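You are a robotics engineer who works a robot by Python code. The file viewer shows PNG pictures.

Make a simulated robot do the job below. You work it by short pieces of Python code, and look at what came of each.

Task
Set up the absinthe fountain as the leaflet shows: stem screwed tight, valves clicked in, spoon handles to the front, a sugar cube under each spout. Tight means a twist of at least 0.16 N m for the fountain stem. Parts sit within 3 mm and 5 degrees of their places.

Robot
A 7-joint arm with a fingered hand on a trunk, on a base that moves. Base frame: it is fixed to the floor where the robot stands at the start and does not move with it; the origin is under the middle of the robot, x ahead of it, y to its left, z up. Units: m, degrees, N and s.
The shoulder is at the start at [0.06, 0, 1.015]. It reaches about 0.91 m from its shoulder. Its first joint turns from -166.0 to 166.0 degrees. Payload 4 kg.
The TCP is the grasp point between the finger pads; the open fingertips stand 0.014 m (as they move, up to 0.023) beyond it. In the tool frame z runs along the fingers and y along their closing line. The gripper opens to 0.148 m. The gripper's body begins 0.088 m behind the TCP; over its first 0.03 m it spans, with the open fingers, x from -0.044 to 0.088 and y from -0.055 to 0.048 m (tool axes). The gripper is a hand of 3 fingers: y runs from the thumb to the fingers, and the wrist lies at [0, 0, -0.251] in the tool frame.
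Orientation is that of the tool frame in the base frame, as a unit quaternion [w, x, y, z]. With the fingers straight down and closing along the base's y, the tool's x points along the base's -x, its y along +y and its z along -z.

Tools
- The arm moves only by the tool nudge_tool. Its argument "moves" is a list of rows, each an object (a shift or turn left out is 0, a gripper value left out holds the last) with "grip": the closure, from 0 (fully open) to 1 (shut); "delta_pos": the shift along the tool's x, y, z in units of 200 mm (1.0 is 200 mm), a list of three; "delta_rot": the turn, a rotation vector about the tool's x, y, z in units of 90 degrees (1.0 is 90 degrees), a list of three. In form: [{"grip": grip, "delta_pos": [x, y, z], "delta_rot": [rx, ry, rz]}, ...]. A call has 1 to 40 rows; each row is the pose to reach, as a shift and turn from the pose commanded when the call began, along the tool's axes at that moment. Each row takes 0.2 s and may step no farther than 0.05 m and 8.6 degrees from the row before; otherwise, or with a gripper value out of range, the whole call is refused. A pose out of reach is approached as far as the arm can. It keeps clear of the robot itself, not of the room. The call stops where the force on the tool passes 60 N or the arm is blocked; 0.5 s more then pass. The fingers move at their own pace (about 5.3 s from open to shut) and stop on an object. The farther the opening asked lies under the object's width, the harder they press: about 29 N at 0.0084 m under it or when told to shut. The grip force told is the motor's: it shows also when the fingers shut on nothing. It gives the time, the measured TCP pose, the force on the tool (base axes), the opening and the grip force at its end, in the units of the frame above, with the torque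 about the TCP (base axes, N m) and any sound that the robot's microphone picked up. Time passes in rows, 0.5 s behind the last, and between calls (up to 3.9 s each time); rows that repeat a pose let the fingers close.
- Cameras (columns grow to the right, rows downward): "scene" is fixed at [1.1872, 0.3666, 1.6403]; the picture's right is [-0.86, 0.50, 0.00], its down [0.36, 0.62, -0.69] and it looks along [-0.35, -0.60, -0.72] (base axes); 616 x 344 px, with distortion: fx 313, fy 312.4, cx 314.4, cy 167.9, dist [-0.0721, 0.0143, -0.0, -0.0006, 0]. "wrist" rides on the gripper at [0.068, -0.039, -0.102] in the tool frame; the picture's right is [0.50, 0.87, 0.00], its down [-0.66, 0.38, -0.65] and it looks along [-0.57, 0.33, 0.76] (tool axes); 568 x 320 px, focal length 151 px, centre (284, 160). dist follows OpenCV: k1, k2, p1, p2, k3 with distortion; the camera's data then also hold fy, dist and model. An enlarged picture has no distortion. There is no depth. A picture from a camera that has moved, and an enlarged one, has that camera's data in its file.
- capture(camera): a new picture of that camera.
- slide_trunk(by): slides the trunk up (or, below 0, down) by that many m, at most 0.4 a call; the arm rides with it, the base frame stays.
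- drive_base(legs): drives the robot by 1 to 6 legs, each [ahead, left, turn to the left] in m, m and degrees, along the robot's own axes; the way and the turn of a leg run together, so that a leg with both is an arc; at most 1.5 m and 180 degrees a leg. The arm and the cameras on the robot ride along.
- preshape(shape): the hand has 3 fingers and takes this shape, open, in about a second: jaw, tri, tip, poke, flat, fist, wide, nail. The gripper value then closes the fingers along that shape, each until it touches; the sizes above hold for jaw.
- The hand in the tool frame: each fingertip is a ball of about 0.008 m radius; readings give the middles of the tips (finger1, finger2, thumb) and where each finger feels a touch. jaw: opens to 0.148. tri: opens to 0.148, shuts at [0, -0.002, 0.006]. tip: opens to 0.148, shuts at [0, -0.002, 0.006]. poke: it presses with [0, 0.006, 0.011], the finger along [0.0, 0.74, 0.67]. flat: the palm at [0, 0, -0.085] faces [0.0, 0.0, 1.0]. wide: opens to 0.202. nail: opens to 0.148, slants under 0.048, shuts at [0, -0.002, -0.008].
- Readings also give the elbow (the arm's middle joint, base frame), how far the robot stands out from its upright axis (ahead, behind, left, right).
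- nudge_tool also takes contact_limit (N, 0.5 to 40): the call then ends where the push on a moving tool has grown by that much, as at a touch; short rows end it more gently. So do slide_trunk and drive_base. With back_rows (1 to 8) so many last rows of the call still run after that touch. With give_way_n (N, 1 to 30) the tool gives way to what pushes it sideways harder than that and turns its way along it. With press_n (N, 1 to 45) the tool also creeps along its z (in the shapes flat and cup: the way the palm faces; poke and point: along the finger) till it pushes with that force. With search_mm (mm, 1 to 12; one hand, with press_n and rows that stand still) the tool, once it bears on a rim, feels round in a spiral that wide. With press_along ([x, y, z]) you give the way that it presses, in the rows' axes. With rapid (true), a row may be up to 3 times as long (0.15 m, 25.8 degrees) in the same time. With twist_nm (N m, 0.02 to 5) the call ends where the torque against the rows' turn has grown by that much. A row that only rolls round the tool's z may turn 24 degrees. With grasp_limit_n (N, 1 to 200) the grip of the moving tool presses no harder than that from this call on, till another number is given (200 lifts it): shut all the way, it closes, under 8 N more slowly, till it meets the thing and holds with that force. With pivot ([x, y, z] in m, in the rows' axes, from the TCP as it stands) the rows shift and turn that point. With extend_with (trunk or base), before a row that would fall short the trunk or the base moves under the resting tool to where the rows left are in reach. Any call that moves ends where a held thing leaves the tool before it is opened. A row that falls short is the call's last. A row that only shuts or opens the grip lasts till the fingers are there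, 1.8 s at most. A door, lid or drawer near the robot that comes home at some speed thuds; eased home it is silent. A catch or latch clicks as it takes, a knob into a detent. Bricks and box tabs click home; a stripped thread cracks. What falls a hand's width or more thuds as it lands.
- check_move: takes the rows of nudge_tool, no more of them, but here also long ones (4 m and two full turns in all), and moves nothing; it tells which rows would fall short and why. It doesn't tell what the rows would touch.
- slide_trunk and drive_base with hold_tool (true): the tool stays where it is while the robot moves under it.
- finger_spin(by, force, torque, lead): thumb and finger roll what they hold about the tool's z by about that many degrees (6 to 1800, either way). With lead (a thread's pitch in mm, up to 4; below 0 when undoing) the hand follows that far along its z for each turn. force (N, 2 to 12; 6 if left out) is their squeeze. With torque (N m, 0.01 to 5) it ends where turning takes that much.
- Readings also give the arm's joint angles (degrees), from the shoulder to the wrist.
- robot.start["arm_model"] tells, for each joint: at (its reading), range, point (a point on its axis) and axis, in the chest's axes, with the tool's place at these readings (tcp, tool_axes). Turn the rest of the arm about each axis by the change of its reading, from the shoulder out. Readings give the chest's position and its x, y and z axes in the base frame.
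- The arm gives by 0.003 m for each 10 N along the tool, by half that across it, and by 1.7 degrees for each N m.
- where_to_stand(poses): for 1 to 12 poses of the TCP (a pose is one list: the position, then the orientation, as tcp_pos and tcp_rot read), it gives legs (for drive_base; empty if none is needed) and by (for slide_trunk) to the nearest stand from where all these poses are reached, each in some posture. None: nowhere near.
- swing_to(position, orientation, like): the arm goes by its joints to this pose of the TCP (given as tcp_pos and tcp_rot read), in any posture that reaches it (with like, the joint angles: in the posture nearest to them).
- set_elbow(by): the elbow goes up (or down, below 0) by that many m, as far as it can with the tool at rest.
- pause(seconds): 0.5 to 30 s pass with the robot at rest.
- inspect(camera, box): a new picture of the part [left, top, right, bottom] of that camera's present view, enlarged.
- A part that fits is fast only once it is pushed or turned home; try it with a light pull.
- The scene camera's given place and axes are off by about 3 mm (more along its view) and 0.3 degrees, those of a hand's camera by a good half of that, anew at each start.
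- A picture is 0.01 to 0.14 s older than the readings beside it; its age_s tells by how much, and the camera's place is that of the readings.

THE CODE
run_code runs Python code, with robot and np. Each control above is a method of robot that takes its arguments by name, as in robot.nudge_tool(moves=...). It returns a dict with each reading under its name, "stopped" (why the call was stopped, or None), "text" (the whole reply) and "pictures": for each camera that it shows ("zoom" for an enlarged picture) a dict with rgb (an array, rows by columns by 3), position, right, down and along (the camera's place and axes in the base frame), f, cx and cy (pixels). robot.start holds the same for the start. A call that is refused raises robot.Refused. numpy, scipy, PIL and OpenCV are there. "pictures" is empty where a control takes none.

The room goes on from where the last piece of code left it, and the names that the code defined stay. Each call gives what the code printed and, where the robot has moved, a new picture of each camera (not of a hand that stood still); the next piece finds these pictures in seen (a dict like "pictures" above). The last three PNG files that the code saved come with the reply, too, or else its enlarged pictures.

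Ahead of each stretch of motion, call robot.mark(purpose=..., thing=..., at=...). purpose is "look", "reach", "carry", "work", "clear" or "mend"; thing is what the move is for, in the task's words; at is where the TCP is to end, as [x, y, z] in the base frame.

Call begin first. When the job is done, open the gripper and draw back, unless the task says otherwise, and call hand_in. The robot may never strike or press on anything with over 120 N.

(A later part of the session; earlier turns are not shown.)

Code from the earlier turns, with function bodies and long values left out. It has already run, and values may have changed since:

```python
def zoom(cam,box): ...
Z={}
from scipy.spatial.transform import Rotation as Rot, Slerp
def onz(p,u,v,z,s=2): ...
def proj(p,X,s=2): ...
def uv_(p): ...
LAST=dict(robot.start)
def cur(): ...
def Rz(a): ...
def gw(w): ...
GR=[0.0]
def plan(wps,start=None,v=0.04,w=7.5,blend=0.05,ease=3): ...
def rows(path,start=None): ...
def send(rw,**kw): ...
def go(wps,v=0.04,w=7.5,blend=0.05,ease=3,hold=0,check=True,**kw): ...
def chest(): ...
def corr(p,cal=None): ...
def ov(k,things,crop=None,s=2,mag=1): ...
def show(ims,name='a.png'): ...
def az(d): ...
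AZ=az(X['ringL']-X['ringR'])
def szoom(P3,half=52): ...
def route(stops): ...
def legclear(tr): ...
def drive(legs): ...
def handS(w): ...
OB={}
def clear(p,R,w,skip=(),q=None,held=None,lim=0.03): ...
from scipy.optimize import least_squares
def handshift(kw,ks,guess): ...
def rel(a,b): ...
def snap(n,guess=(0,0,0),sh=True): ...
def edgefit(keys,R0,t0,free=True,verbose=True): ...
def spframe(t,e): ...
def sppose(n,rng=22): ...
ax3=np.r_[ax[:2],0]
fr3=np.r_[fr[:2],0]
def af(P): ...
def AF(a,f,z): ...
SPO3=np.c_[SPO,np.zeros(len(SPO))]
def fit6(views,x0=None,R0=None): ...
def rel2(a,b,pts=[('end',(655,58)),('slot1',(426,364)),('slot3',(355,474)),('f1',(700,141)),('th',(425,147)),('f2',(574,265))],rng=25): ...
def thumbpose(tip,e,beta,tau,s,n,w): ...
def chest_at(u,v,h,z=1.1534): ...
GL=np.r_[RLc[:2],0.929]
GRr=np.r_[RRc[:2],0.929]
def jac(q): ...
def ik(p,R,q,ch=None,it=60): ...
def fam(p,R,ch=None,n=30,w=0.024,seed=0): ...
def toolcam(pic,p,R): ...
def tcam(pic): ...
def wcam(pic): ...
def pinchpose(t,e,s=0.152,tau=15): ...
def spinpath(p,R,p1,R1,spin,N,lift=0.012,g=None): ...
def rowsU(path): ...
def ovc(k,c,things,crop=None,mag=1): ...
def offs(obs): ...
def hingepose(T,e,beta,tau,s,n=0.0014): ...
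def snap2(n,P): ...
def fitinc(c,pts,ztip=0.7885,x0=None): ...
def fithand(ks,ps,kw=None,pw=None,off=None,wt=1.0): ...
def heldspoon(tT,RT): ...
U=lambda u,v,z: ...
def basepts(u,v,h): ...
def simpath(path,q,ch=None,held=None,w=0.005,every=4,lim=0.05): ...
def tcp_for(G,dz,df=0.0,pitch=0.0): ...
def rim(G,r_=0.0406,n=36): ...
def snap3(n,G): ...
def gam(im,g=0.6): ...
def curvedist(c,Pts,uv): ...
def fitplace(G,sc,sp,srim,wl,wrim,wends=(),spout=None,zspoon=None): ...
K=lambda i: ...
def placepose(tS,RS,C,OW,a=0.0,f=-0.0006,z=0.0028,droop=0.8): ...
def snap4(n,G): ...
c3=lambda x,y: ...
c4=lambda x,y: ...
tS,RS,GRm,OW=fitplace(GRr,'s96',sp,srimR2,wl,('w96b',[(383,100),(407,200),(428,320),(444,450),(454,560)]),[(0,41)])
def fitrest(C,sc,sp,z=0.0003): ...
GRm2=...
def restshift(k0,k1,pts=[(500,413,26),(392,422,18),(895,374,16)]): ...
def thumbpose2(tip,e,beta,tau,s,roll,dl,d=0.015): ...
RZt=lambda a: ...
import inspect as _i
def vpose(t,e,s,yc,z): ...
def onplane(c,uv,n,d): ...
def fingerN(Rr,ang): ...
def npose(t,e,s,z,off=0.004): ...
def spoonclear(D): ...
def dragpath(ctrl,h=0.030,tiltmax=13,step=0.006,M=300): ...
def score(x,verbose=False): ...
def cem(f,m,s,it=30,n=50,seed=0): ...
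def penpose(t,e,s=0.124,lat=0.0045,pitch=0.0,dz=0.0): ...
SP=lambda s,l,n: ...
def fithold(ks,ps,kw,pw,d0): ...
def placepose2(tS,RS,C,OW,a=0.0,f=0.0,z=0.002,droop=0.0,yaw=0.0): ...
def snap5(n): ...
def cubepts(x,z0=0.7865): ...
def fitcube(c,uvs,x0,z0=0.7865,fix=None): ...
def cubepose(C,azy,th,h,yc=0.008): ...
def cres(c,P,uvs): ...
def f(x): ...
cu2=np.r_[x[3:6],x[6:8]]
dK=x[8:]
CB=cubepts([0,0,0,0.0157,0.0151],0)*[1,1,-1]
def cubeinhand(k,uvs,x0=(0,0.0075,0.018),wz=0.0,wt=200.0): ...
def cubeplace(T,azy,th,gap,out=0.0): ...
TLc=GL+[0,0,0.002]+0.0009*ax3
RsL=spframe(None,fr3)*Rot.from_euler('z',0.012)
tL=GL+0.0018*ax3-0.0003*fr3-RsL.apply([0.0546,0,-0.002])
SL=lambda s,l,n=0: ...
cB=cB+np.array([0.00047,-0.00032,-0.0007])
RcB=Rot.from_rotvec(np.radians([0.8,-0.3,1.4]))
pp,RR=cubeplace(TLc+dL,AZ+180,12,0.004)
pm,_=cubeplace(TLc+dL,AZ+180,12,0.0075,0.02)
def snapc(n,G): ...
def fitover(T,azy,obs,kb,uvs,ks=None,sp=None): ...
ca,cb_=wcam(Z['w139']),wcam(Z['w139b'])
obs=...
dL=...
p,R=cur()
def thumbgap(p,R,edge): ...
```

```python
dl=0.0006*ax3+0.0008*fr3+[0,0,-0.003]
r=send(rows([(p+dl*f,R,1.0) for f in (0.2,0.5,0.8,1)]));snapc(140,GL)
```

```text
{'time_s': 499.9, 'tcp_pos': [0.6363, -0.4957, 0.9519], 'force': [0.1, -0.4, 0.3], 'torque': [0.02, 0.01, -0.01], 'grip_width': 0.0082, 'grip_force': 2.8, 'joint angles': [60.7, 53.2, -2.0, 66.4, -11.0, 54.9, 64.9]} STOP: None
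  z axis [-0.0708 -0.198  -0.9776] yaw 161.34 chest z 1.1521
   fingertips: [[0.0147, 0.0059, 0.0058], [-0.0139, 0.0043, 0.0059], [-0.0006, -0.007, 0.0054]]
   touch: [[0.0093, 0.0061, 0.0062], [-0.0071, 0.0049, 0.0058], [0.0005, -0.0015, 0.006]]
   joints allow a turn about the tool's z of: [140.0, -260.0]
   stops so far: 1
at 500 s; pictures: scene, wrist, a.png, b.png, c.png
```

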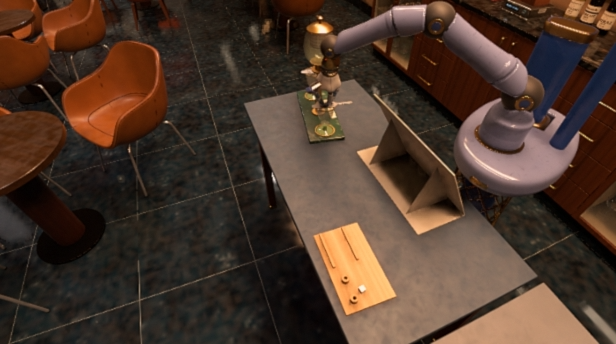

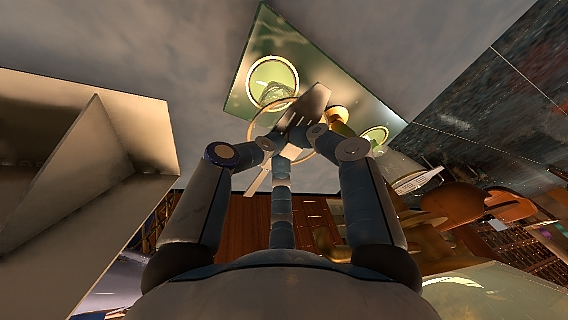

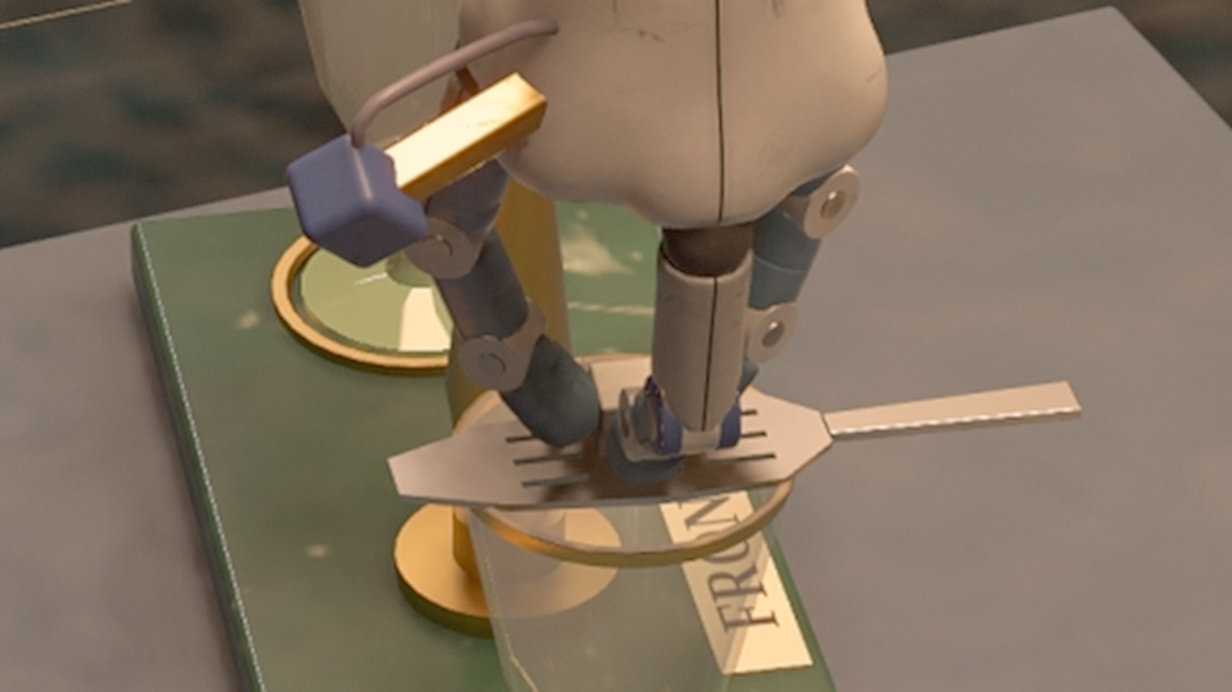

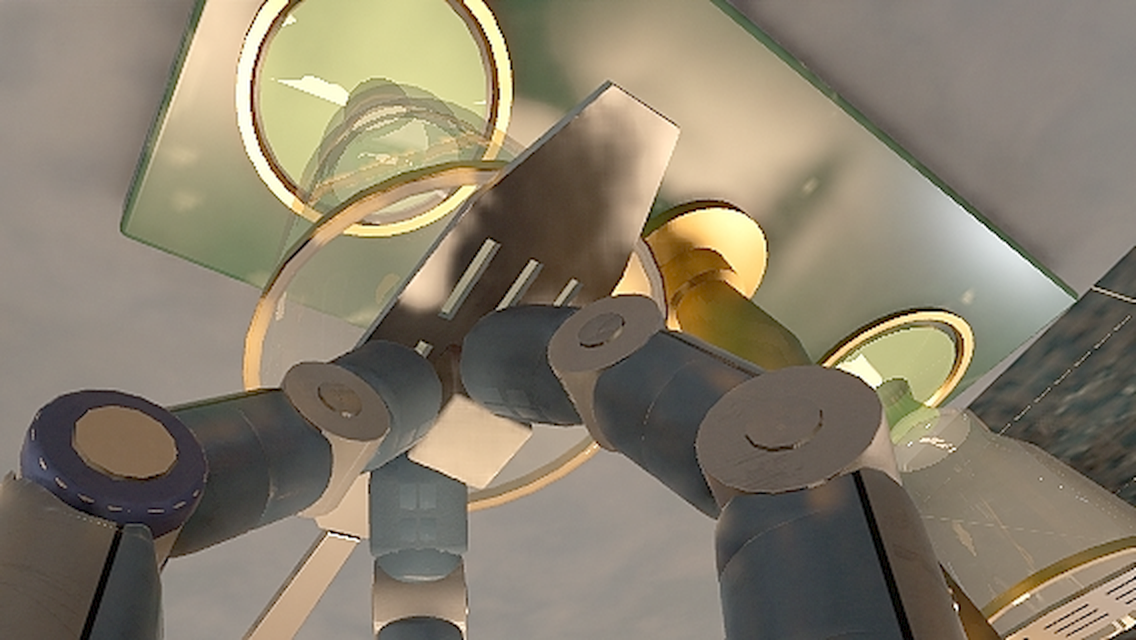

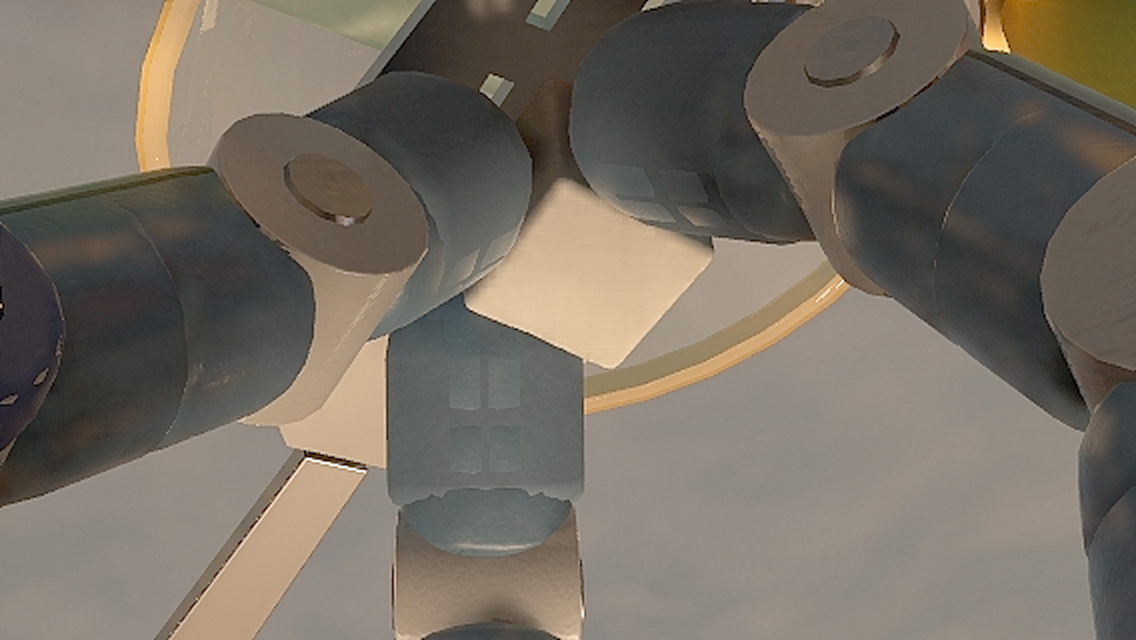

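```python
ca,cb_=wcam(Z['w140']),wcam(Z['w140b'])
obs=[(ca,SL(0,-7),(612,84)),(ca,SL(0,7),(681,128)),(ca,SL(28.3,-9),(495,241)),(ca,SL(28.3,0),(537,262)),(ca,SL(28.3,9),(576,281)),(ca,SL(44.2,-9),(445,317)),(cb_,SL(50.5,-9),(503,78)),(cb_,SL(103.2,-3.9,0.8),(306,458)),(cb_,SL(103.2,3.9,0.8),(366,473)),(cb_,SL(102.8,6.1),(380,467))]
err,dL=fitover(TLc,AZ+180,obs,'w140b',[(0,(562,175)),(0,(714,255)),(0,(614,371)),(0,(462,303)),(1,(554,76))],'s140',{0:(590,364),3:(600,413)})
p,R=cur();print('thumb over blade edge mm',thumbgap(p-dL,R,0.135+0.0219))
```

```text
offset mm [1.19 0.79 2.08] rms 1.39
in hand [-0.6  7.  16.6] [1.5 0.  1.9] rms 1.26 | off a,f,gap mm [-0.5 -0.1  2.6] yaw -0.9
thumb over blade edge mm 2.026425722813606
at 500 s; pictures: none, as the robot has not moved
```

```python
dl=0.0002*ax3+[0,0,-0.0009]
robot.mark(purpose='clear',thing='sugar cube',at=[float(x) for x in p+0.08*ax3+[0,0,0.02]])
r=send(rows([(p+dl*0.5,R,1.0),(p+dl,R,1.0)]+[(p+dl,R,gw(w)) for w in (0.012,0.016,0.020,0.025,0.030)]));snapc(141,GL)
```

```text
{'time_s': 502.6, 'tcp_pos': [0.6359, -0.4953, 0.95], 'force': [-0.1, 0.1, -0.3], 'torque': [-0.02, -0.03, -0.05], 'grip_width': 0.0289, 'grip_force': 0.0, 'joint angles': [60.7, 53.1, -2.0, 66.7, -11.0, 54.7, 65.0]} STOP: None
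  z axis [-0.0708 -0.198  -0.9776] yaw 161.34 chest z 1.1521
   mean force: [0.06, 0.04, 0.08]
   fingertips: [[0.0197, 0.0111, 0.0057], [-0.0205, 0.0109, 0.0067], [-0.0007, -0.0225, 0.0064]]
   joints allow a turn about the tool's z of: [140.0, -260.0]
   stops so far: 1
at 503 s; pictures: scene, wrist, a.png, b.png, c.png
```

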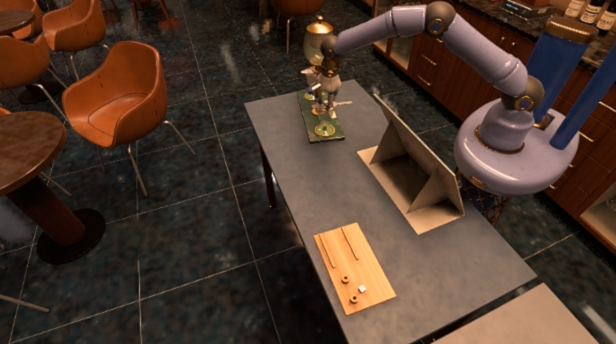

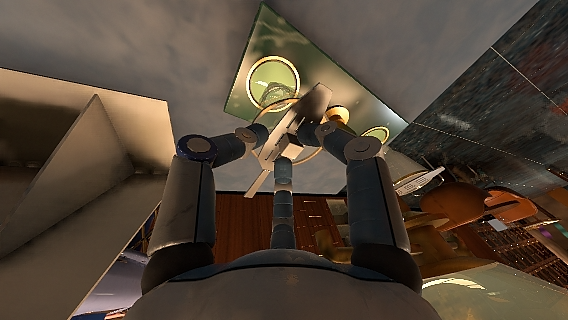

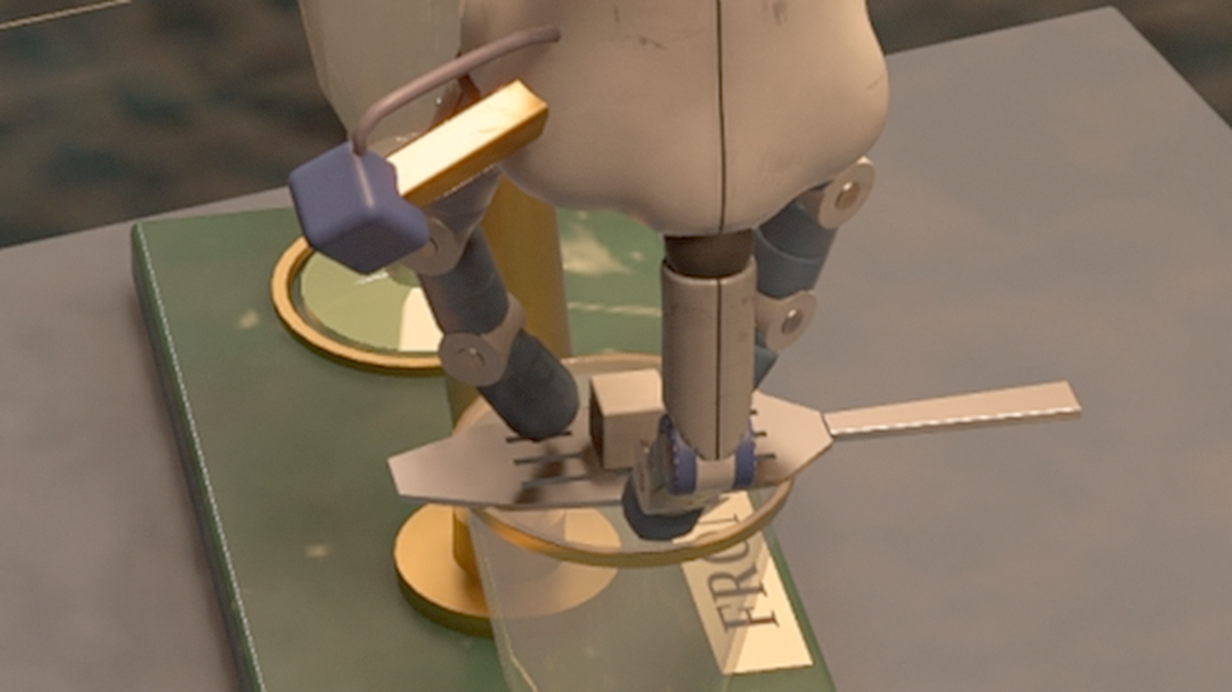

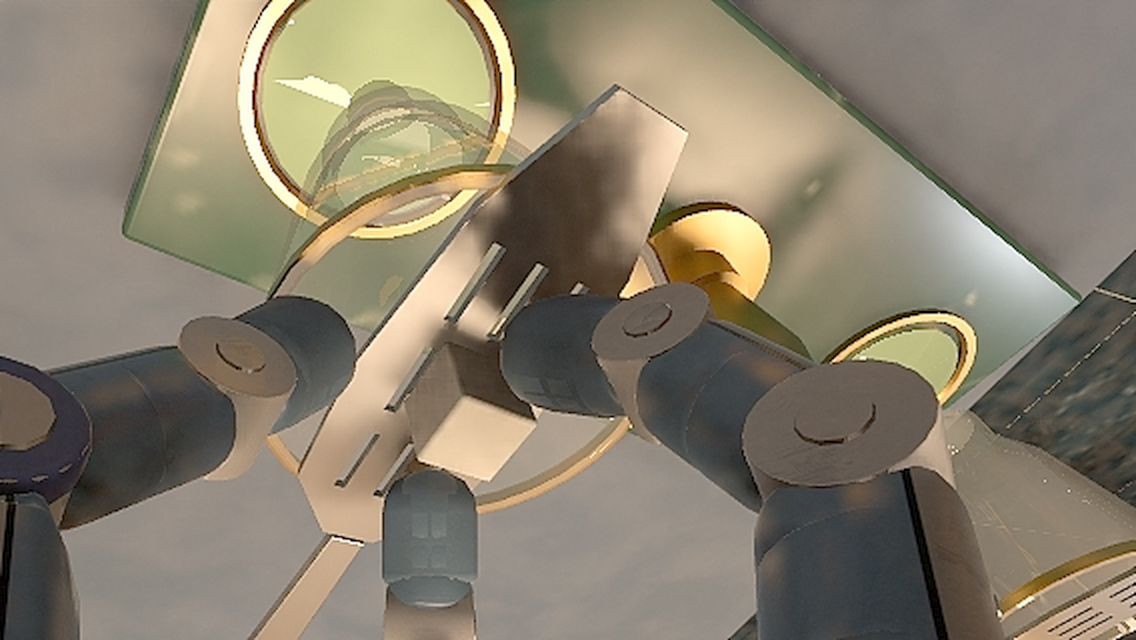

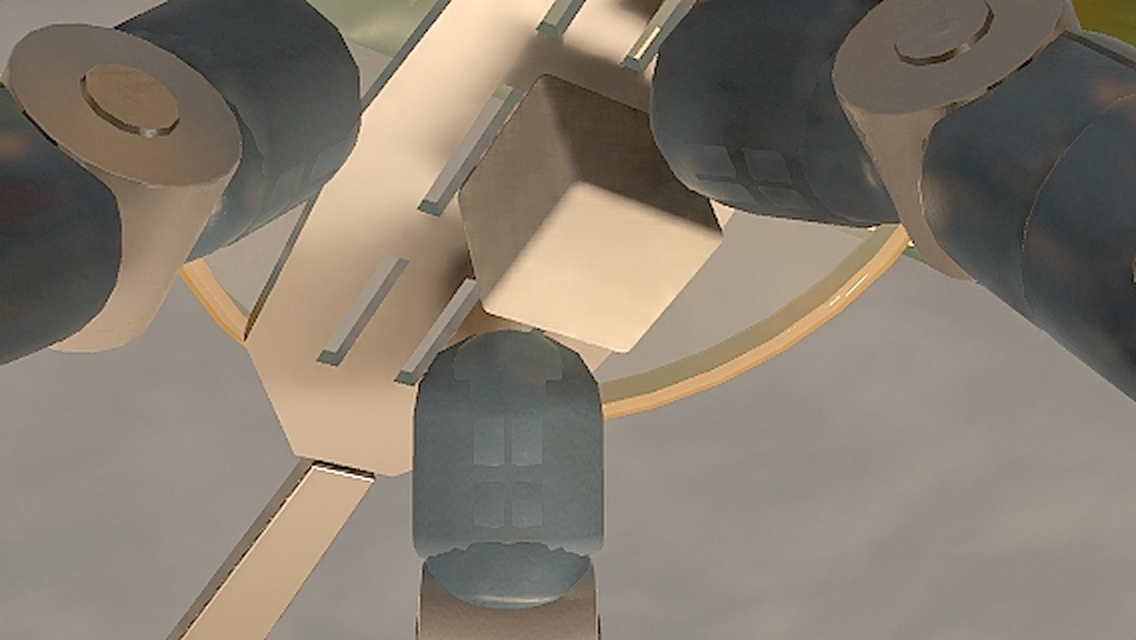

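```python
ca,cb_=wcam(Z['w141']),wcam(Z['w141b'])
obs=[(ca,SL(0,-7),(619,87)),(ca,SL(0,7),(689,132)),(ca,SL(28.3,-9),(500,245)),(ca,SL(28.3,0),(543,266)),(cb_,SL(44.2,-9),(547,34)),(cb_,SL(44.2,0),(630,69)),(cb_,SL(50.5,-9),(512,88)),(cb_,SL(66,-9),(427,212)),(cb_,SL(72.5,-9),(398,259)),(cb_,SL(88.2,-9),(326,363)),(cb_,SL(88.2,0),(403,383)),(cb_,SL(102.8,-6.1),(297,454)),(cb_,SL(102.8,6.1),(391,477))]
dL=offs(obs)
for c_,uvs in ((dict(cb_,position=cb_['position']-dL),[(0,(577,179)),(0,(726,238)),(0,(625,356)),(0,(479,311)),(1,(544,72)),(1,(458,196))]),(corr(Z['s141']),[(0,(590,377)),(0,(657,370)),(0,(602,417)),(1,(602,468)),(1,(590,429))])):
    x=fitcube(c_,uvs,[GL[0],GL[1],AZ],0.931,[0.0157,0.0151]);print('off glass centre a,f',((af(x[:2])-af(GL))*1000).round(1),'yaw',round(x[2]-AZ,1))
p,R=cur();q=np.array(LAST['joint angles'])
pK,RK=cubepose(np.r_[cu2[:2],0.7865]+dK,cu2[2],0,0.0115,0.0075);sl=Slerp([0,1],Rot.concatenate([R,RK]))
wps=[(p+0.022*ax3+[0,0,0.007],R,None),(p+0.06*ax3+[0,0,0.02],R,None)]
path=plan(wps,v=0.007,blend=0.01);simpath([(a-dL,b,g) for a,b,g in path],q,w=0.03,lim=0.03)
path2=plan([(U(0.46,0.85,0.93),sl(0.7),None),(pK+[0,0,0.07],RK,None),(pK+[0,0,0.028],RK,None),(pK,RK,None)],start=path[-1][:2],v=0.03,w=6,blend=0.08);simpath(path2,q,w=0.03,lim=0.08)
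```

```text
offset mm [1.03 0.47 1.51] rms 1.58
[ 0.6306 -0.5052 70.0435] rms 1.77
off glass centre a,f [1.2 0.9] yaw -0.2
[ 0.6308 -0.5056 68.9037] rms 1.37
off glass centre a,f [0.8 0.6] yaw -1.4
0 [ 61.  53.  -2.  68. -11.  54.  65.] 0.0
4 [ 59.  50.  -2.  71. -11.  53.  67.] 0.0
8 [ 56.  48.  -2.  75. -11.  53.  70.] 0.0
11 [ 55.  46.  -2.  76. -12.  53.  71.] 0.0
{'f1-pipeL': (19.9, 0), 'f1-gL': (18.9, 4), 'f2-pipeL': (19.8, 0), 'f2-gL': (19.3, 4), 'th-gL': (4.2, 1), 'body-pipeL': (7.1, 0)}
0 [ 54.  46.  -2.  77. -12.  52.  70.] 0.2
4 [ 48.  42.   3.  87. -15.  48.  65.] 0.0
8 [ 40.  41.   8.  91. -18.  47.  59.] 0.0
12 [ 33.  44.  15.  88. -21.  49.  53.] 0.0
16 [ 25.  52.  20.  78. -24.  54.  44.] 0.0
20 [ 16.  64.  25.  60. -27.  61.  30.] 0.0
24 [ 10.  78.  26.  44. -29.  62.  23.] 0.0
25 [ 10.  79.  26.  44. -29.  62.  23.] 0.1
{'f1-pipeL': (64.6, 0), 'f1-gL': (42.2, 0), 'f2-pipeL': (58.9, 0), 'f2-gL': (40.6, 0), 'th-gL': (61.7, 0), 'body-pipeL': (58.6, 0), 'arm-leaflet': (75.2, 25)}
at 503 s; pictures: none, as the robot has not moved
```

```python
r=go([(p+0.022*ax3+[0,0,0.007]+0.0004*fr3,R,gw(0.035)),(p+0.06*ax3+[0,0,0.02],R,None)],v=0.007,blend=0.01)
if not r['stopped']:
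    robot.mark(purpose='reach',thing='sugar cube',at=[float(x) for x in pK])
    r=go([(U(0.46,0.85,0.93),sl(0.7),None),(pK+[0,0,0.07],RK,None),(pK+[0,0,0.024],RK,None)],v=0.032,w=6,blend=0.08,ease=4)
Z['s142']=szoom(GL+[0,0,0.02],36);Z['w142']=zoom('wrist',[224,110,364,189])
show([gam(ov('s142',[tL+RsL.apply(SPO3)]))],'a.png');show([gam(ov('w142',[]))],'b.png')
```

```text
{'time_s': 505.3, 'tcp_pos': [0.656, -0.4382, 0.97], 'force': [0.8, 0.5, 0.5], 'torque': [0.0, 0.0, -0.02], 'grip_width': 0.0339, 'grip_force': 0.1, 'joint angles': [55.0, 46.4, -2.7, 75.8, -10.8, 53.3, 70.2]} STOP: None
  z axis [-0.0656 -0.1908 -0.9794] yaw 161.37 chest z 1.1521
   fingertips: [[0.0216, 0.0132, 0.0064], [-0.0223, 0.0122, 0.0063], [0.0004, -0.0253, 0.0063]]
   joints allow a turn about the tool's z of: [140.0, -270.0]
   stops so far: 1
{'time_s': 510.4, 'tcp_pos': [0.8933, 0.1291, 0.8293], 'force': [-0.5, -0.5, -0.2], 'torque': [0.01, -0.01, -0.04], 'grip_width': 0.0339, 'grip_force': 0.1, 'joint angles': [9.7, 76.6, 24.6, 44.6, -27.2, 63.0, 22.3]} STOP: None
  z axis [-0.0014 -0.0042 -1.    ] yaw -90.65 chest z 1.1524
   fingertips: [[0.0216, 0.0132, 0.0064], [-0.0223, 0.0122, 0.0063], [0.0004, -0.0253, 0.0063]]
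   joints allow a turn about the tool's z of: [160.0, -200.0]
   stops so far: 1
at 510 s; pictures: scene, wrist, a.png, b.png
```

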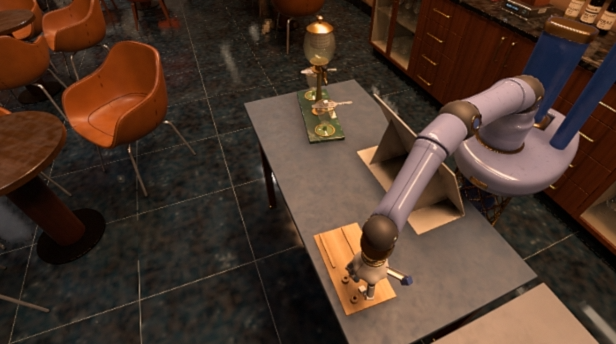

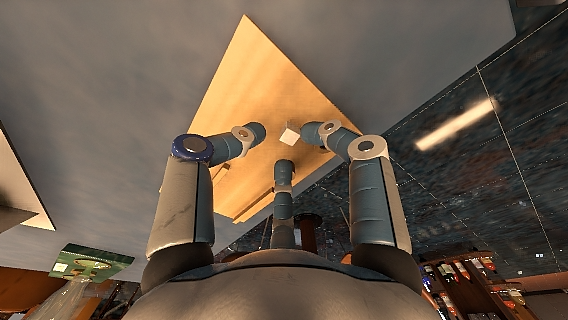

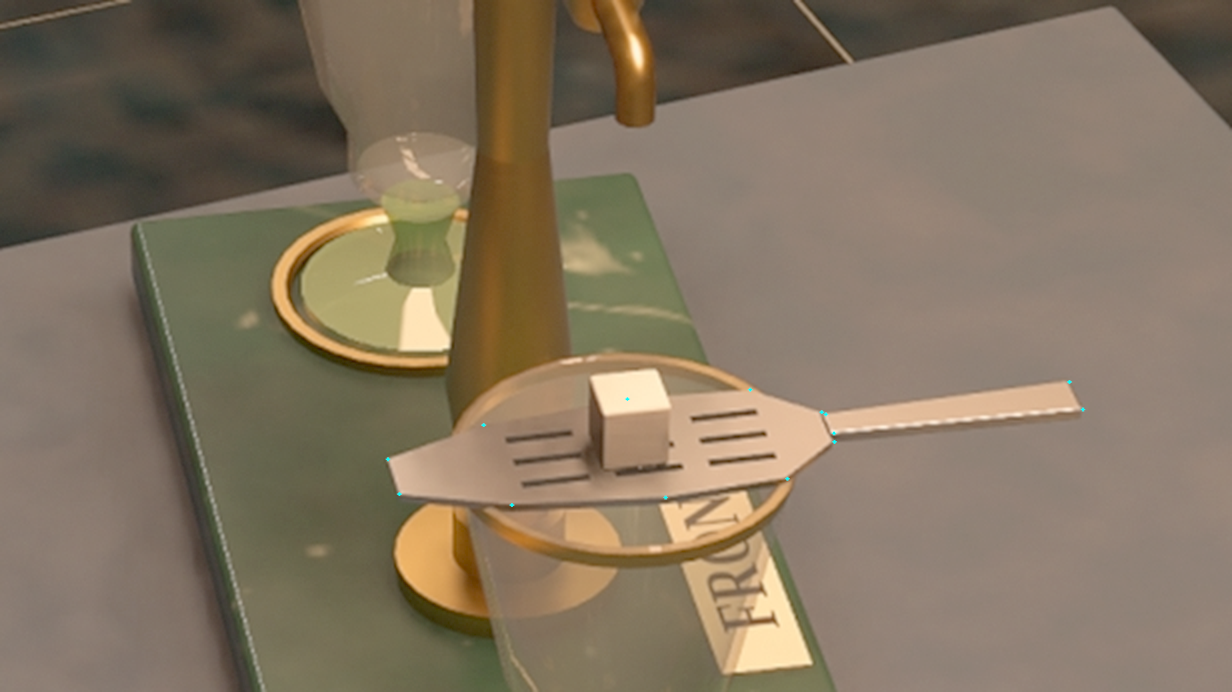

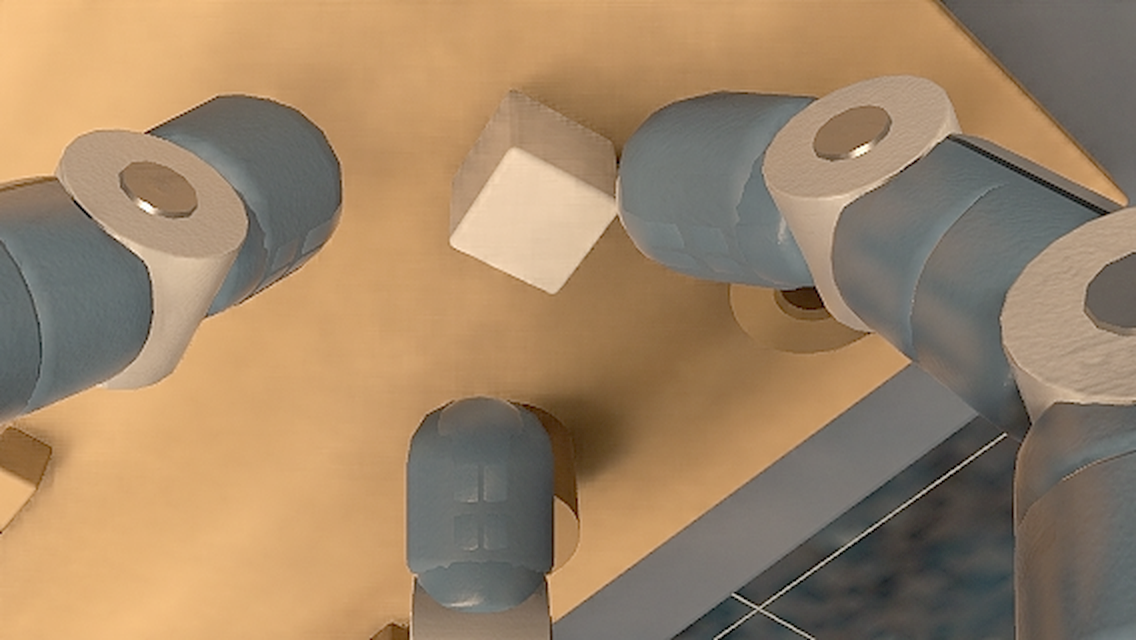

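```python
p,R=cur()
cb0,Rc0=cubeinhand('w142',[(0,(513,146)),(0,(621,203)),(0,(553,296)),(0,(448,243)),(1,(511,89)),(1,(614,145)),(1,(450,184))],(0,0.0075,0.0403),1500,2000)
c=corr(Z['c0'])
def fithold2(top,bot,hw):
    def f(x):
        A=proj(c,rim(np.r_[x[:2],x[2]],x[3],90));B=proj(c,rim(np.r_[x[:2],0.7865],x[3],90));return np.r_[proj(c,x[:3])-top,B[:,1].max()-bot,np.ptp(A[:,0])/2-hw]
    return least_squares(f,[0.92,0.08,0.804,0.0115],x_scale=0.001).x
h1=fithold2((351,343),441,59.5);h2=np.r_[onz(c,485,647,h1[2]),h1[3]];print(h1,h2)
pk,Rk=cubepose(np.r_[cu2[:2],0.7865],cu2[2],0,0.0115,0.0072)
for w in (0.034,0.028,0.018):
    for k in ('f1','f2'):
        A=handS(w)[k];P=pk+Rk.apply(A[:,:3]);print(w,k,[round(float((np.hypot(np.maximum(0,np.linalg.norm(P[:,:2]-h[:2],axis=1)-h[3]),np.maximum(0,P[:,2]-h[2]))-A[:,3]).min())*1000,1) for h in (h1,h2)])
```

```text
bottom centre mm [-0.6  7.8 40.6] rot [-0.  -0.   0.1] rms 1.04
[0.9221 0.0805 0.8041 0.0112] [0.9332 0.1396 0.8041 0.0112]
0.034 f1 [52.8, 10.8]
0.034 f2 [1.9, 24.8]
0.028 f1 [50.7, 10.8]
0.028 f2 [3.4, 23.9]
0.018 f1 [47.4, 11.1]
0.018 f2 [6.5, 22.9]
at 510 s; pictures: none, as the robot has not moved
```

```python
dlt=R.apply(cb0-[-0.0003,0.0072,0.018]);
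r=send(rows([(a,b,gw(0.0295)) for a,b,g in plan([(p+dlt,R,None)],v=0.004)]))
Z['w143']=zoom('wrist',[234,125,344,187]);show([gam(ov('w143',[]))],'b.png');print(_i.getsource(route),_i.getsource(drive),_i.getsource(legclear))
```

```text
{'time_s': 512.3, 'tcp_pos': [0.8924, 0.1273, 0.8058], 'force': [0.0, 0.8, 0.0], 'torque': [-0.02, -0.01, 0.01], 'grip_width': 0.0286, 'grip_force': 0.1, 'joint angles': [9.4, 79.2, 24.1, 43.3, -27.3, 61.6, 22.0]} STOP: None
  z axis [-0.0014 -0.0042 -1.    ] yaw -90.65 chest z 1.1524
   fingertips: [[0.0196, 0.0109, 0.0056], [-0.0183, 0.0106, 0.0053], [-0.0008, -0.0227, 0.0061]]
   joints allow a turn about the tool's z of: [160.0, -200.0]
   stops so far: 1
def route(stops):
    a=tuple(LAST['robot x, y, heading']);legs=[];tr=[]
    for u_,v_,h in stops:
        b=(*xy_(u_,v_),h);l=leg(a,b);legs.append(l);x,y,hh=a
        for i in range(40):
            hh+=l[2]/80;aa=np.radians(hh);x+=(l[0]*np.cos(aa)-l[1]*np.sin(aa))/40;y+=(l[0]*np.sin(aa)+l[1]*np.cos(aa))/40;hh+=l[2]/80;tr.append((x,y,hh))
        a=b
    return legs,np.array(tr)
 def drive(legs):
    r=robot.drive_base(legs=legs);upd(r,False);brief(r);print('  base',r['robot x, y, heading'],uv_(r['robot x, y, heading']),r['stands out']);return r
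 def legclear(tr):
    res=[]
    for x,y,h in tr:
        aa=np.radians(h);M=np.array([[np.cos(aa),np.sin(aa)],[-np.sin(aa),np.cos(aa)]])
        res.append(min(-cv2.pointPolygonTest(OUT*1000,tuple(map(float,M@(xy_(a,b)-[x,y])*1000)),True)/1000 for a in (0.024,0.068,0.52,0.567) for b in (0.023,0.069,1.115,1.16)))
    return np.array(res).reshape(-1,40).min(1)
at 512 s; pictures: scene, wrist, b.png
```

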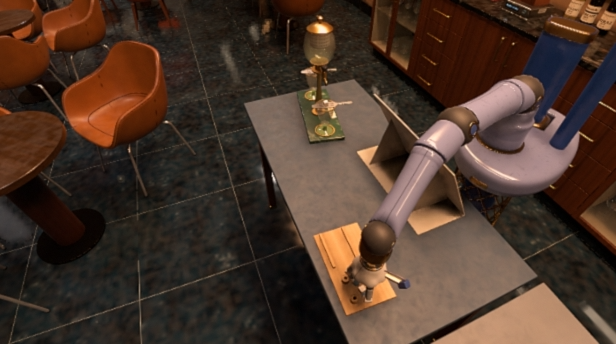

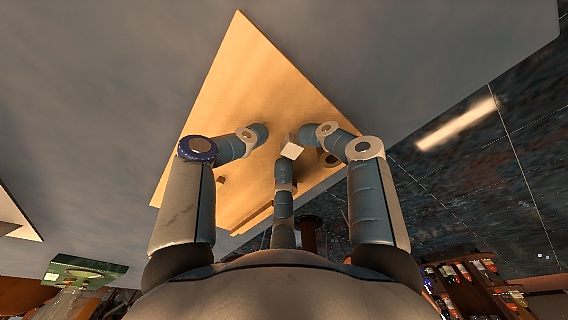

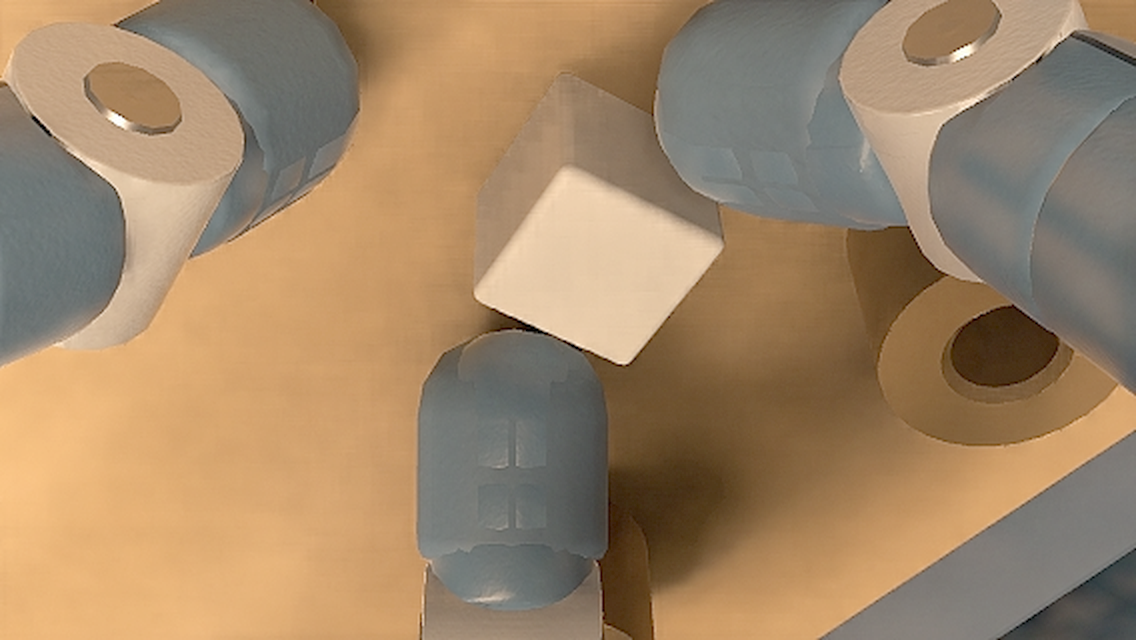

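```python
cb0,Rc0=cubeinhand('w143',[(0,(566,162)),(0,(726,244)),(0,(626,368)),(0,(471,297)),(1,(564,68)),(1,(477,192))],(0,0.0075,0.018),1500,2000)
print(GRm,GRm2,(af(GRm)-af(GRr))*1000,(af(GRm2)-af(GRr))*1000)
OB['pipeR'][20:26,2]=np.linspace(1.027,1.02,6)
TRc=GRr+[0,0,0.002]-0.0009*ax3+0.0002*fr3
p,R=cur();q=np.array(LAST['joint angles']);b0=uv_(LAST['robot x, y, heading'])
ph,Rh=cubeplace(TRc,AZ,12,0.018,0.04);pp,RR=cubeplace(TRc,AZ,12,0.002);sl=Slerp([0,1],Rot.concatenate([R,Rh]))
wpsA=[(p+[0,0,0.06],R,None),(U(0.38,0.90,1.12),sl(0.3),None),(U(0.22,0.70,1.15),sl(0.7),None),(U(0.13,0.46,1.11),Rh,None)]
pathA=plan(wpsA,v=0.032,w=6,blend=0.1,ease=4);print(len(pathA));qA=simpath(pathA,q,w=0.018,lim=0.08)
print(robot.check_move(moves=rows(pathA))['text'])
for st in ((-0.22,0.38,12.2),(-0.25,0.33,12.2),(-0.25,0.33,-7.8)):
    legs,tr=route([st]);print(st,np.round(legs,3),legclear(tr))
    cp,cR=chest();ch=chest_at(*st,z=cp[2]);ch=(ch[0]+Rz(st[2]-12.2).apply(np.r_[cp[:2]-LAST['robot x, y, heading'][:2],0]),ch[1]);Q=Rz(st[2]-12.2)
    p1=ch[0]+Q.apply(pathA[-1][0]-cp);R1=Q*Rh;print('after drive',uv_(p1))
    pathB=plan([(ph-0.08*ax3+[0,0,0.04],Rh,None),(ph,Rh,None),(pp,RR,None)],start=(p1,R1),v=0.025,blend=0.06);simpath(pathB,qA,ch,w=0.018,lim=0.08,every=6)
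```

```text
bottom centre mm [ 1.4  8.1 16.5] rot [-0.   0.   0.3] rms 1.6
[ 0.5381 -0.7634  0.929 ] [ 0.5381 -0.7636  0.929 ] [-2.6052  1.0582] [-2.7771  1.0272]
31
0 [  9.  78.  24.  44. -27.  62.  22.] 0.1
4 [ 15.  61.  27.  62. -26.  61.  21.] 0.0
8 [ 26.  43.  33.  81. -24.  61.  10.] 0.0
12 [ 42.  27.  40.  92. -16.  65.  -7.] 0.0
16 [ 66.  10.  46. 107.  -2.  63. -42.] 0.0
20 [ 83.  -0.  39. 114.   9.  67. -85.] 0.0
24 [  93.    6.   30.  110.    7.   69. -113.] 0.0
28 [ 100.   19.   25.   98.    1.   73. -133.] 0.0
30 [ 101.   22.   25.   94.   -1.   75. -136.] 0.1
{'th-leaflet': (78.0, 24), 'f2-leaflet': (72.8, 26)}
every row is in reach
fingertips at the last pose, as now bent (base frame): [[0.436, -0.361, 1.106], [0.473, -0.373, 1.106], [0.445, -0.399, 1.099]]
(-0.22, 0.38, 12.2) [[-0.197 -0.366  0.   ]] [0.094]
after drive [0.0701 0.0491]
0 [ 100.   23.   25.   93.   -1.   74. -135.] 0.1
6 [  88.   44.   23.   70.   -7.   76. -127.] 0.0
12 [  79.   54.   23.   64.   -8.   71. -120.] 0.0
16 [  76.   50.   23.   77.   -8.   61. -115.] 0.1
{'f1-pipeR': (19.8, 16), 'f1-gR': (20.6, 14), 'f2-pipeR': (18.2, 16), 'f2-gR': (21.1, 14), 'th-gR': (8.2, 15), 'body-pipeR': (6.5, 16), 'th-pipeR': (50.7, 16), 'body-urn': (68.4, 16), 'cam-pipeR': (65.6, 16)}
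(-0.25, 0.33, 12.2) [[-0.242 -0.402  0.   ]] [0.0762]
after drive [ 0.0401 -0.0009]
0 [ 100.   23.   25.   94.   -1.   74. -135.] 0.1
6 [  86.   41.   24.   76.   -6.   73. -123.] 0.0
12 [  75.   51.   23.   69.   -8.   68. -115.] 0.0
16 [  71.   49.   24.   80.   -8.   59. -109.] 0.1
{'f1-pipeR': (19.8, 16), 'f1-gR': (20.7, 14), 'f2-pipeR': (18.2, 16), 'f2-gR': (21.1, 14), 'th-gR': (8.2, 15), 'body-pipeR': (6.5, 16), 'th-pipeR': (50.7, 16), 'body-urn': (68.4, 16), 'cam-pipeR': (65.6, 16)}
(-0.25, 0.33, -7.8) [[ -0.169  -0.441 -20.   ]] [0.0846]
after drive [-0.0905 -0.0802]
0 [ 100.   22.   25.   95.   -1.   74. -136.] 0.1
6 [  85.   30.   29.   91.   -5.   69. -125.] 0.0
12 [  68.   44.   30.   75.  -10.   71. -116.] 0.0
18 [  57.   49.   30.   78.  -12.   63. -108.] 0.0
21 [  53.   48.   30.   85.  -12.   57. -104.] 0.1
{'f1-pipeR': (19.8, 21), 'f1-gR': (20.7, 19), 'f2-pipeR': (18.2, 21), 'f2-gR': (21.1, 19), 'th-gR': (8.2, 20), 'body-pipeR': (6.5, 21), 'th-pipeR': (50.7, 21), 'body-urn': (68.4, 21), 'cam-pipeR': (65.6, 21)}
at 512 s; pictures: scene, wrist
```

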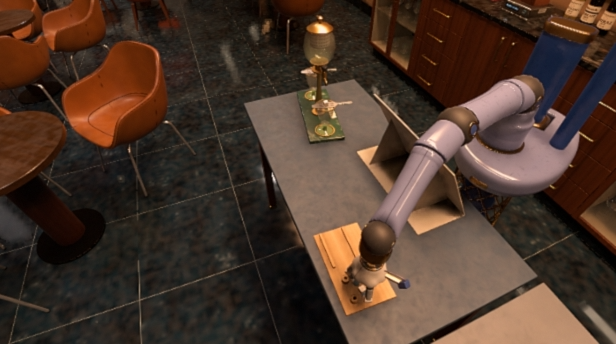

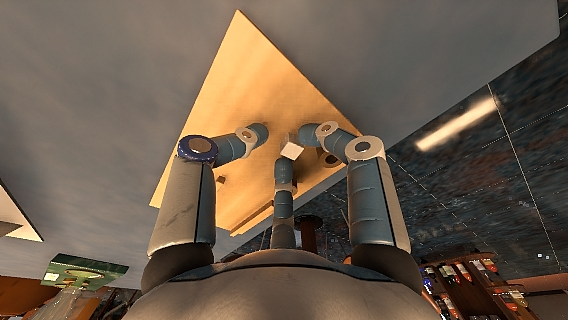

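```python
dl=[0.0007/0.2,0.0008/0.2,-0.0007/0.2]
r=send([dict(grip=GR[0],delta_pos=dl)]+[dict(grip=1.0,delta_pos=dl)]*5,grasp_limit_n=3)
robot.mark(purpose='carry',thing='sugar cube',at=[float(x) for x in pp])
p,R=cur();r=go([(p+[0,0,0.03],R,None)],v=0.008)
Z['w144']=zoom('wrist',[234,125,344,187]);show([gam(ov('w144',[]))],'b.png')
p,R=cur();q=np.array(LAST['joint angles'])
wpsA=[(p+[0,0,0.04],R,None),(U(0.42,0.88,1.06),sl(0.3),None),(U(0.30,0.62,1.14),sl(0.7),None),(U(0.13,0.44,1.11),Rh,None)]
pathA=plan(wpsA,v=0.032,w=6,blend=0.1,ease=4);print(len(pathA));qA=simpath(pathA,q,w=0.018,lim=0.08)
```

```text
{'time_s': 514.4, 'tcp_pos': [0.8922, 0.1275, 0.8059], 'force': [-0.1, -0.1, 0.6], 'torque': [-0.01, -0.03, 0.0], 'grip_width': 0.0091, 'grip_force': 3.0, 'joint angles': [9.3, 79.3, 24.1, 42.9, -27.3, 61.8, 22.0]} STOP: None
  z axis [-0.     -0.0028 -1.    ] yaw -90.65 chest z 1.1524
   mean force: [-0.25, 0.23, -0.12]
   fingertips: [[0.0138, 0.007, 0.0058], [-0.0144, 0.0067, 0.0064], [0.0001, -0.0074, 0.0047]]
   touch: [[0.0082, 0.0066, 0.0058], [-0.0079, 0.0071, 0.0057], [-0.0004, -0.0011, 0.0053]]
   joints allow a turn about the tool's z of: [160.0, -200.0]
   stops so far: 1
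{'time_s': 515.9, 'tcp_pos': [0.8941, 0.128, 0.8373], 'force': [-0.1, 0.3, 0.6], 'torque': [-0.01, -0.01, 0.0], 'grip_width': 0.0091, 'grip_force': 3.1, 'joint angles': [9.7, 75.6, 24.2, 45.1, -26.6, 63.4, 22.2]} STOP: None
  z axis [-0.     -0.0028 -1.    ] yaw -90.65 chest z 1.1524
   fingertips: [[0.0138, 0.007, 0.0058], [-0.0144, 0.0067, 0.0064], [0.0001, -0.0074, 0.0047]]
   touch: [[0.0087, 0.0075, 0.0065], [-0.0079, 0.0069, 0.0064], [0.0, -0.0009, 0.0065]]
   joints allow a turn about the tool's z of: [160.0, -200.0]
   stops so far: 1
29
0 [ 10.  75.  24.  45. -26.  64.  22.] 0.1
4 [ 18.  58.  27.  65. -26.  61.  16.] 0.0
8 [ 33.  41.  34.  83. -23.  61.  -0.] 0.0
12 [ 54.  29.  42.  93. -17.  62. -25.] 0.0
16 [ 76.  23.  47.  97. -10.  66. -56.] 0.0
20 [ 95.  21.  49.  97.  -7.  70. -86.] 0.0
24 [ 109.   24.   48.   95.   -9.   74. -113.] 0.0
28 [ 116.   29.   46.   90.  -12.   77. -128.] 0.1
{'f1-leaflet': (67.7, 23), 'th-leaflet': (62.1, 23), 'f2-leaflet': (62.7, 24)}
at 516 s; pictures: scene, wrist, b.png
```

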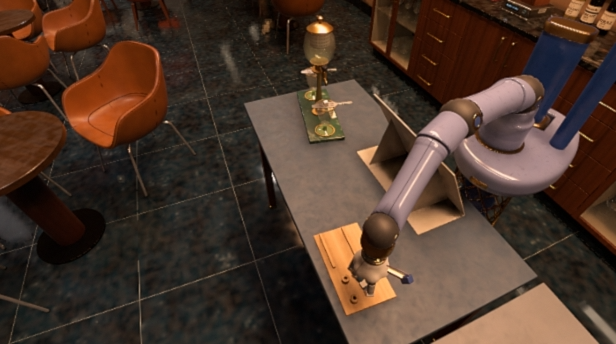

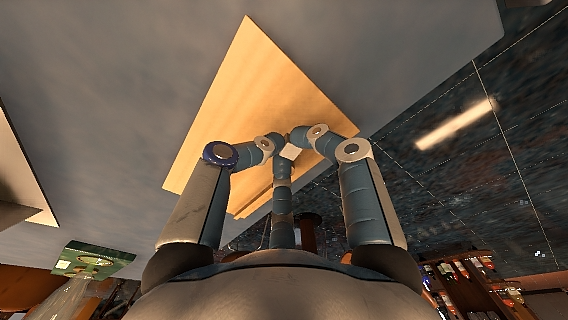

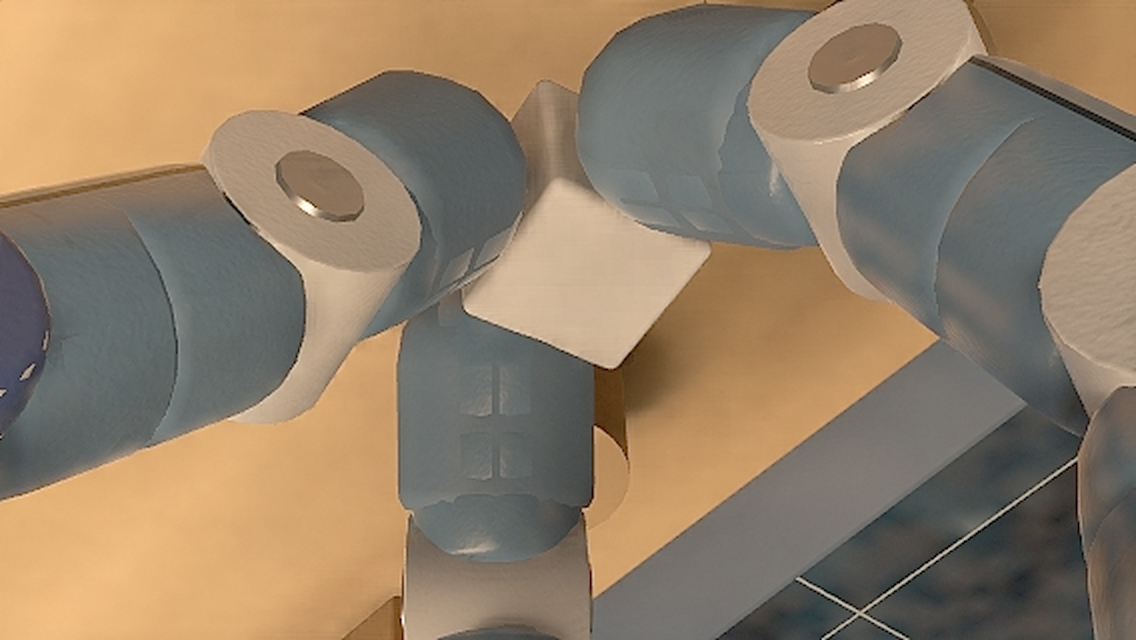

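```python
r=go(wpsA,v=0.032,w=6,blend=0.1,ease=4)
if not r['stopped'] and r['grip_width']>0.004:
    legs,tr=route([(-0.22,0.38,12.2)]);r=drive([[float(v) for v in l] for l in legs])
Z['w145']=zoom('wrist',[234,125,344,187]);show([gam(ov('w145',[]))],'b.png')
p,R=cur();q=np.array(LAST['joint angles']);print(uv_(p))
wpsB=[(ph-0.08*ax3+[0,0,0.04],Rh,None),(ph,Rh,None)]
pathB=plan(wpsB+[(pp,RR,None)],v=0.02,blend=0.06);simpath(pathB,q,w=0.018,lim=0.1,every=6);print(robot.check_move(moves=rows(pathB))['text'])
Z['s145']=szoom(p+[0,0,0.02],40);show([gam(ov('s145',[p+R.apply(LAST['fingertips'])]))],'a.png')
```

```text
{'time_s': 522.0, 'tcp_pos': [0.4487, -0.398, 1.1086], 'force': [-1.0, -0.1, 0.6], 'torque': [0.01, -0.02, 0.02], 'grip_width': 0.0089, 'grip_force': 2.5, 'joint angles': [117.8, 30.9, 50.1, 89.7, -14.3, 77.8, -126.1]} STOP: None
  z axis [ 0.0654  0.1951 -0.9786] yaw -18.18 chest z 1.1516
   fingertips: [[0.0137, 0.0066, 0.0055], [-0.0137, 0.0059, 0.0058], [-0.0002, -0.008, 0.0051]]
   touch: [[0.0074, 0.0057, 0.0065], [-0.0084, 0.0058, 0.0061], [-0.0004, -0.0011, 0.0058]]
   joints allow a turn about the tool's z of: [320.0, -80.0]
   stops so far: 1
{'time_s': 526.1, 'tcp_pos': [0.3304, -0.8024, 1.1112], 'force': [-0.1, -0.1, -0.4], 'torque': [0.0, 0.0, -0.01], 'grip_width': 0.0089, 'grip_force': 3.0, 'joint angles': [117.7, 30.9, 50.1, 89.6, -14.4, 77.8, -126.0]} STOP: None
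  z axis [ 0.0656  0.195  -0.9786] yaw -18.29 chest z 1.1522
   fingertips: [[0.0137, 0.0066, 0.0055], [-0.0137, 0.0059, 0.0058], [-0.0002, -0.008, 0.0051]]
   touch: [[0.008, 0.0057, 0.0066], [-0.0079, 0.0066, 0.0064], [-0.0007, -0.0012, 0.006]]
   stops so far: 1
  base [0.0952, -0.412, 12.1] [-0.2175  0.3776] [0.261, 0.313, 0.312, 0.529]
[0.0686 0.0227]
0 [ 117.   32.   50.   89.  -15.   78. -125.] 0.1
6 [ 101.   47.   45.   73.  -22.   79. -118.] 0.0
12 [  88.   60.   42.   56.  -25.   80. -115.] 0.0
18 [  86.   55.   42.   77.  -25.   65. -104.] 0.0
19 [  86.   55.   42.   78.  -25.   64. -103.] 0.1
{'f2-pipeR': (18.2, 19), 'f1-gR': (20.8, 17), 'f2-gR': (21.4, 17), 'f1-pipeR': (19.8, 19), 'th-gR': (8.2, 18), 'body-pipeR': (6.5, 19), 'th-pipeR': (50.7, 19), 'body-urn': (68.4, 19), 'cam-pipeR': (65.6, 19), 'f1-urn': (92.7, 19), 'f2-urn': (91.1, 19)}
every row is in reach
fingertips at the last pose, as now bent (base frame): [[0.526, -0.761, 0.943], [0.552, -0.77, 0.943], [0.535, -0.779, 0.941]]
at 526 s; pictures: scene, wrist, b.png, a.png
```

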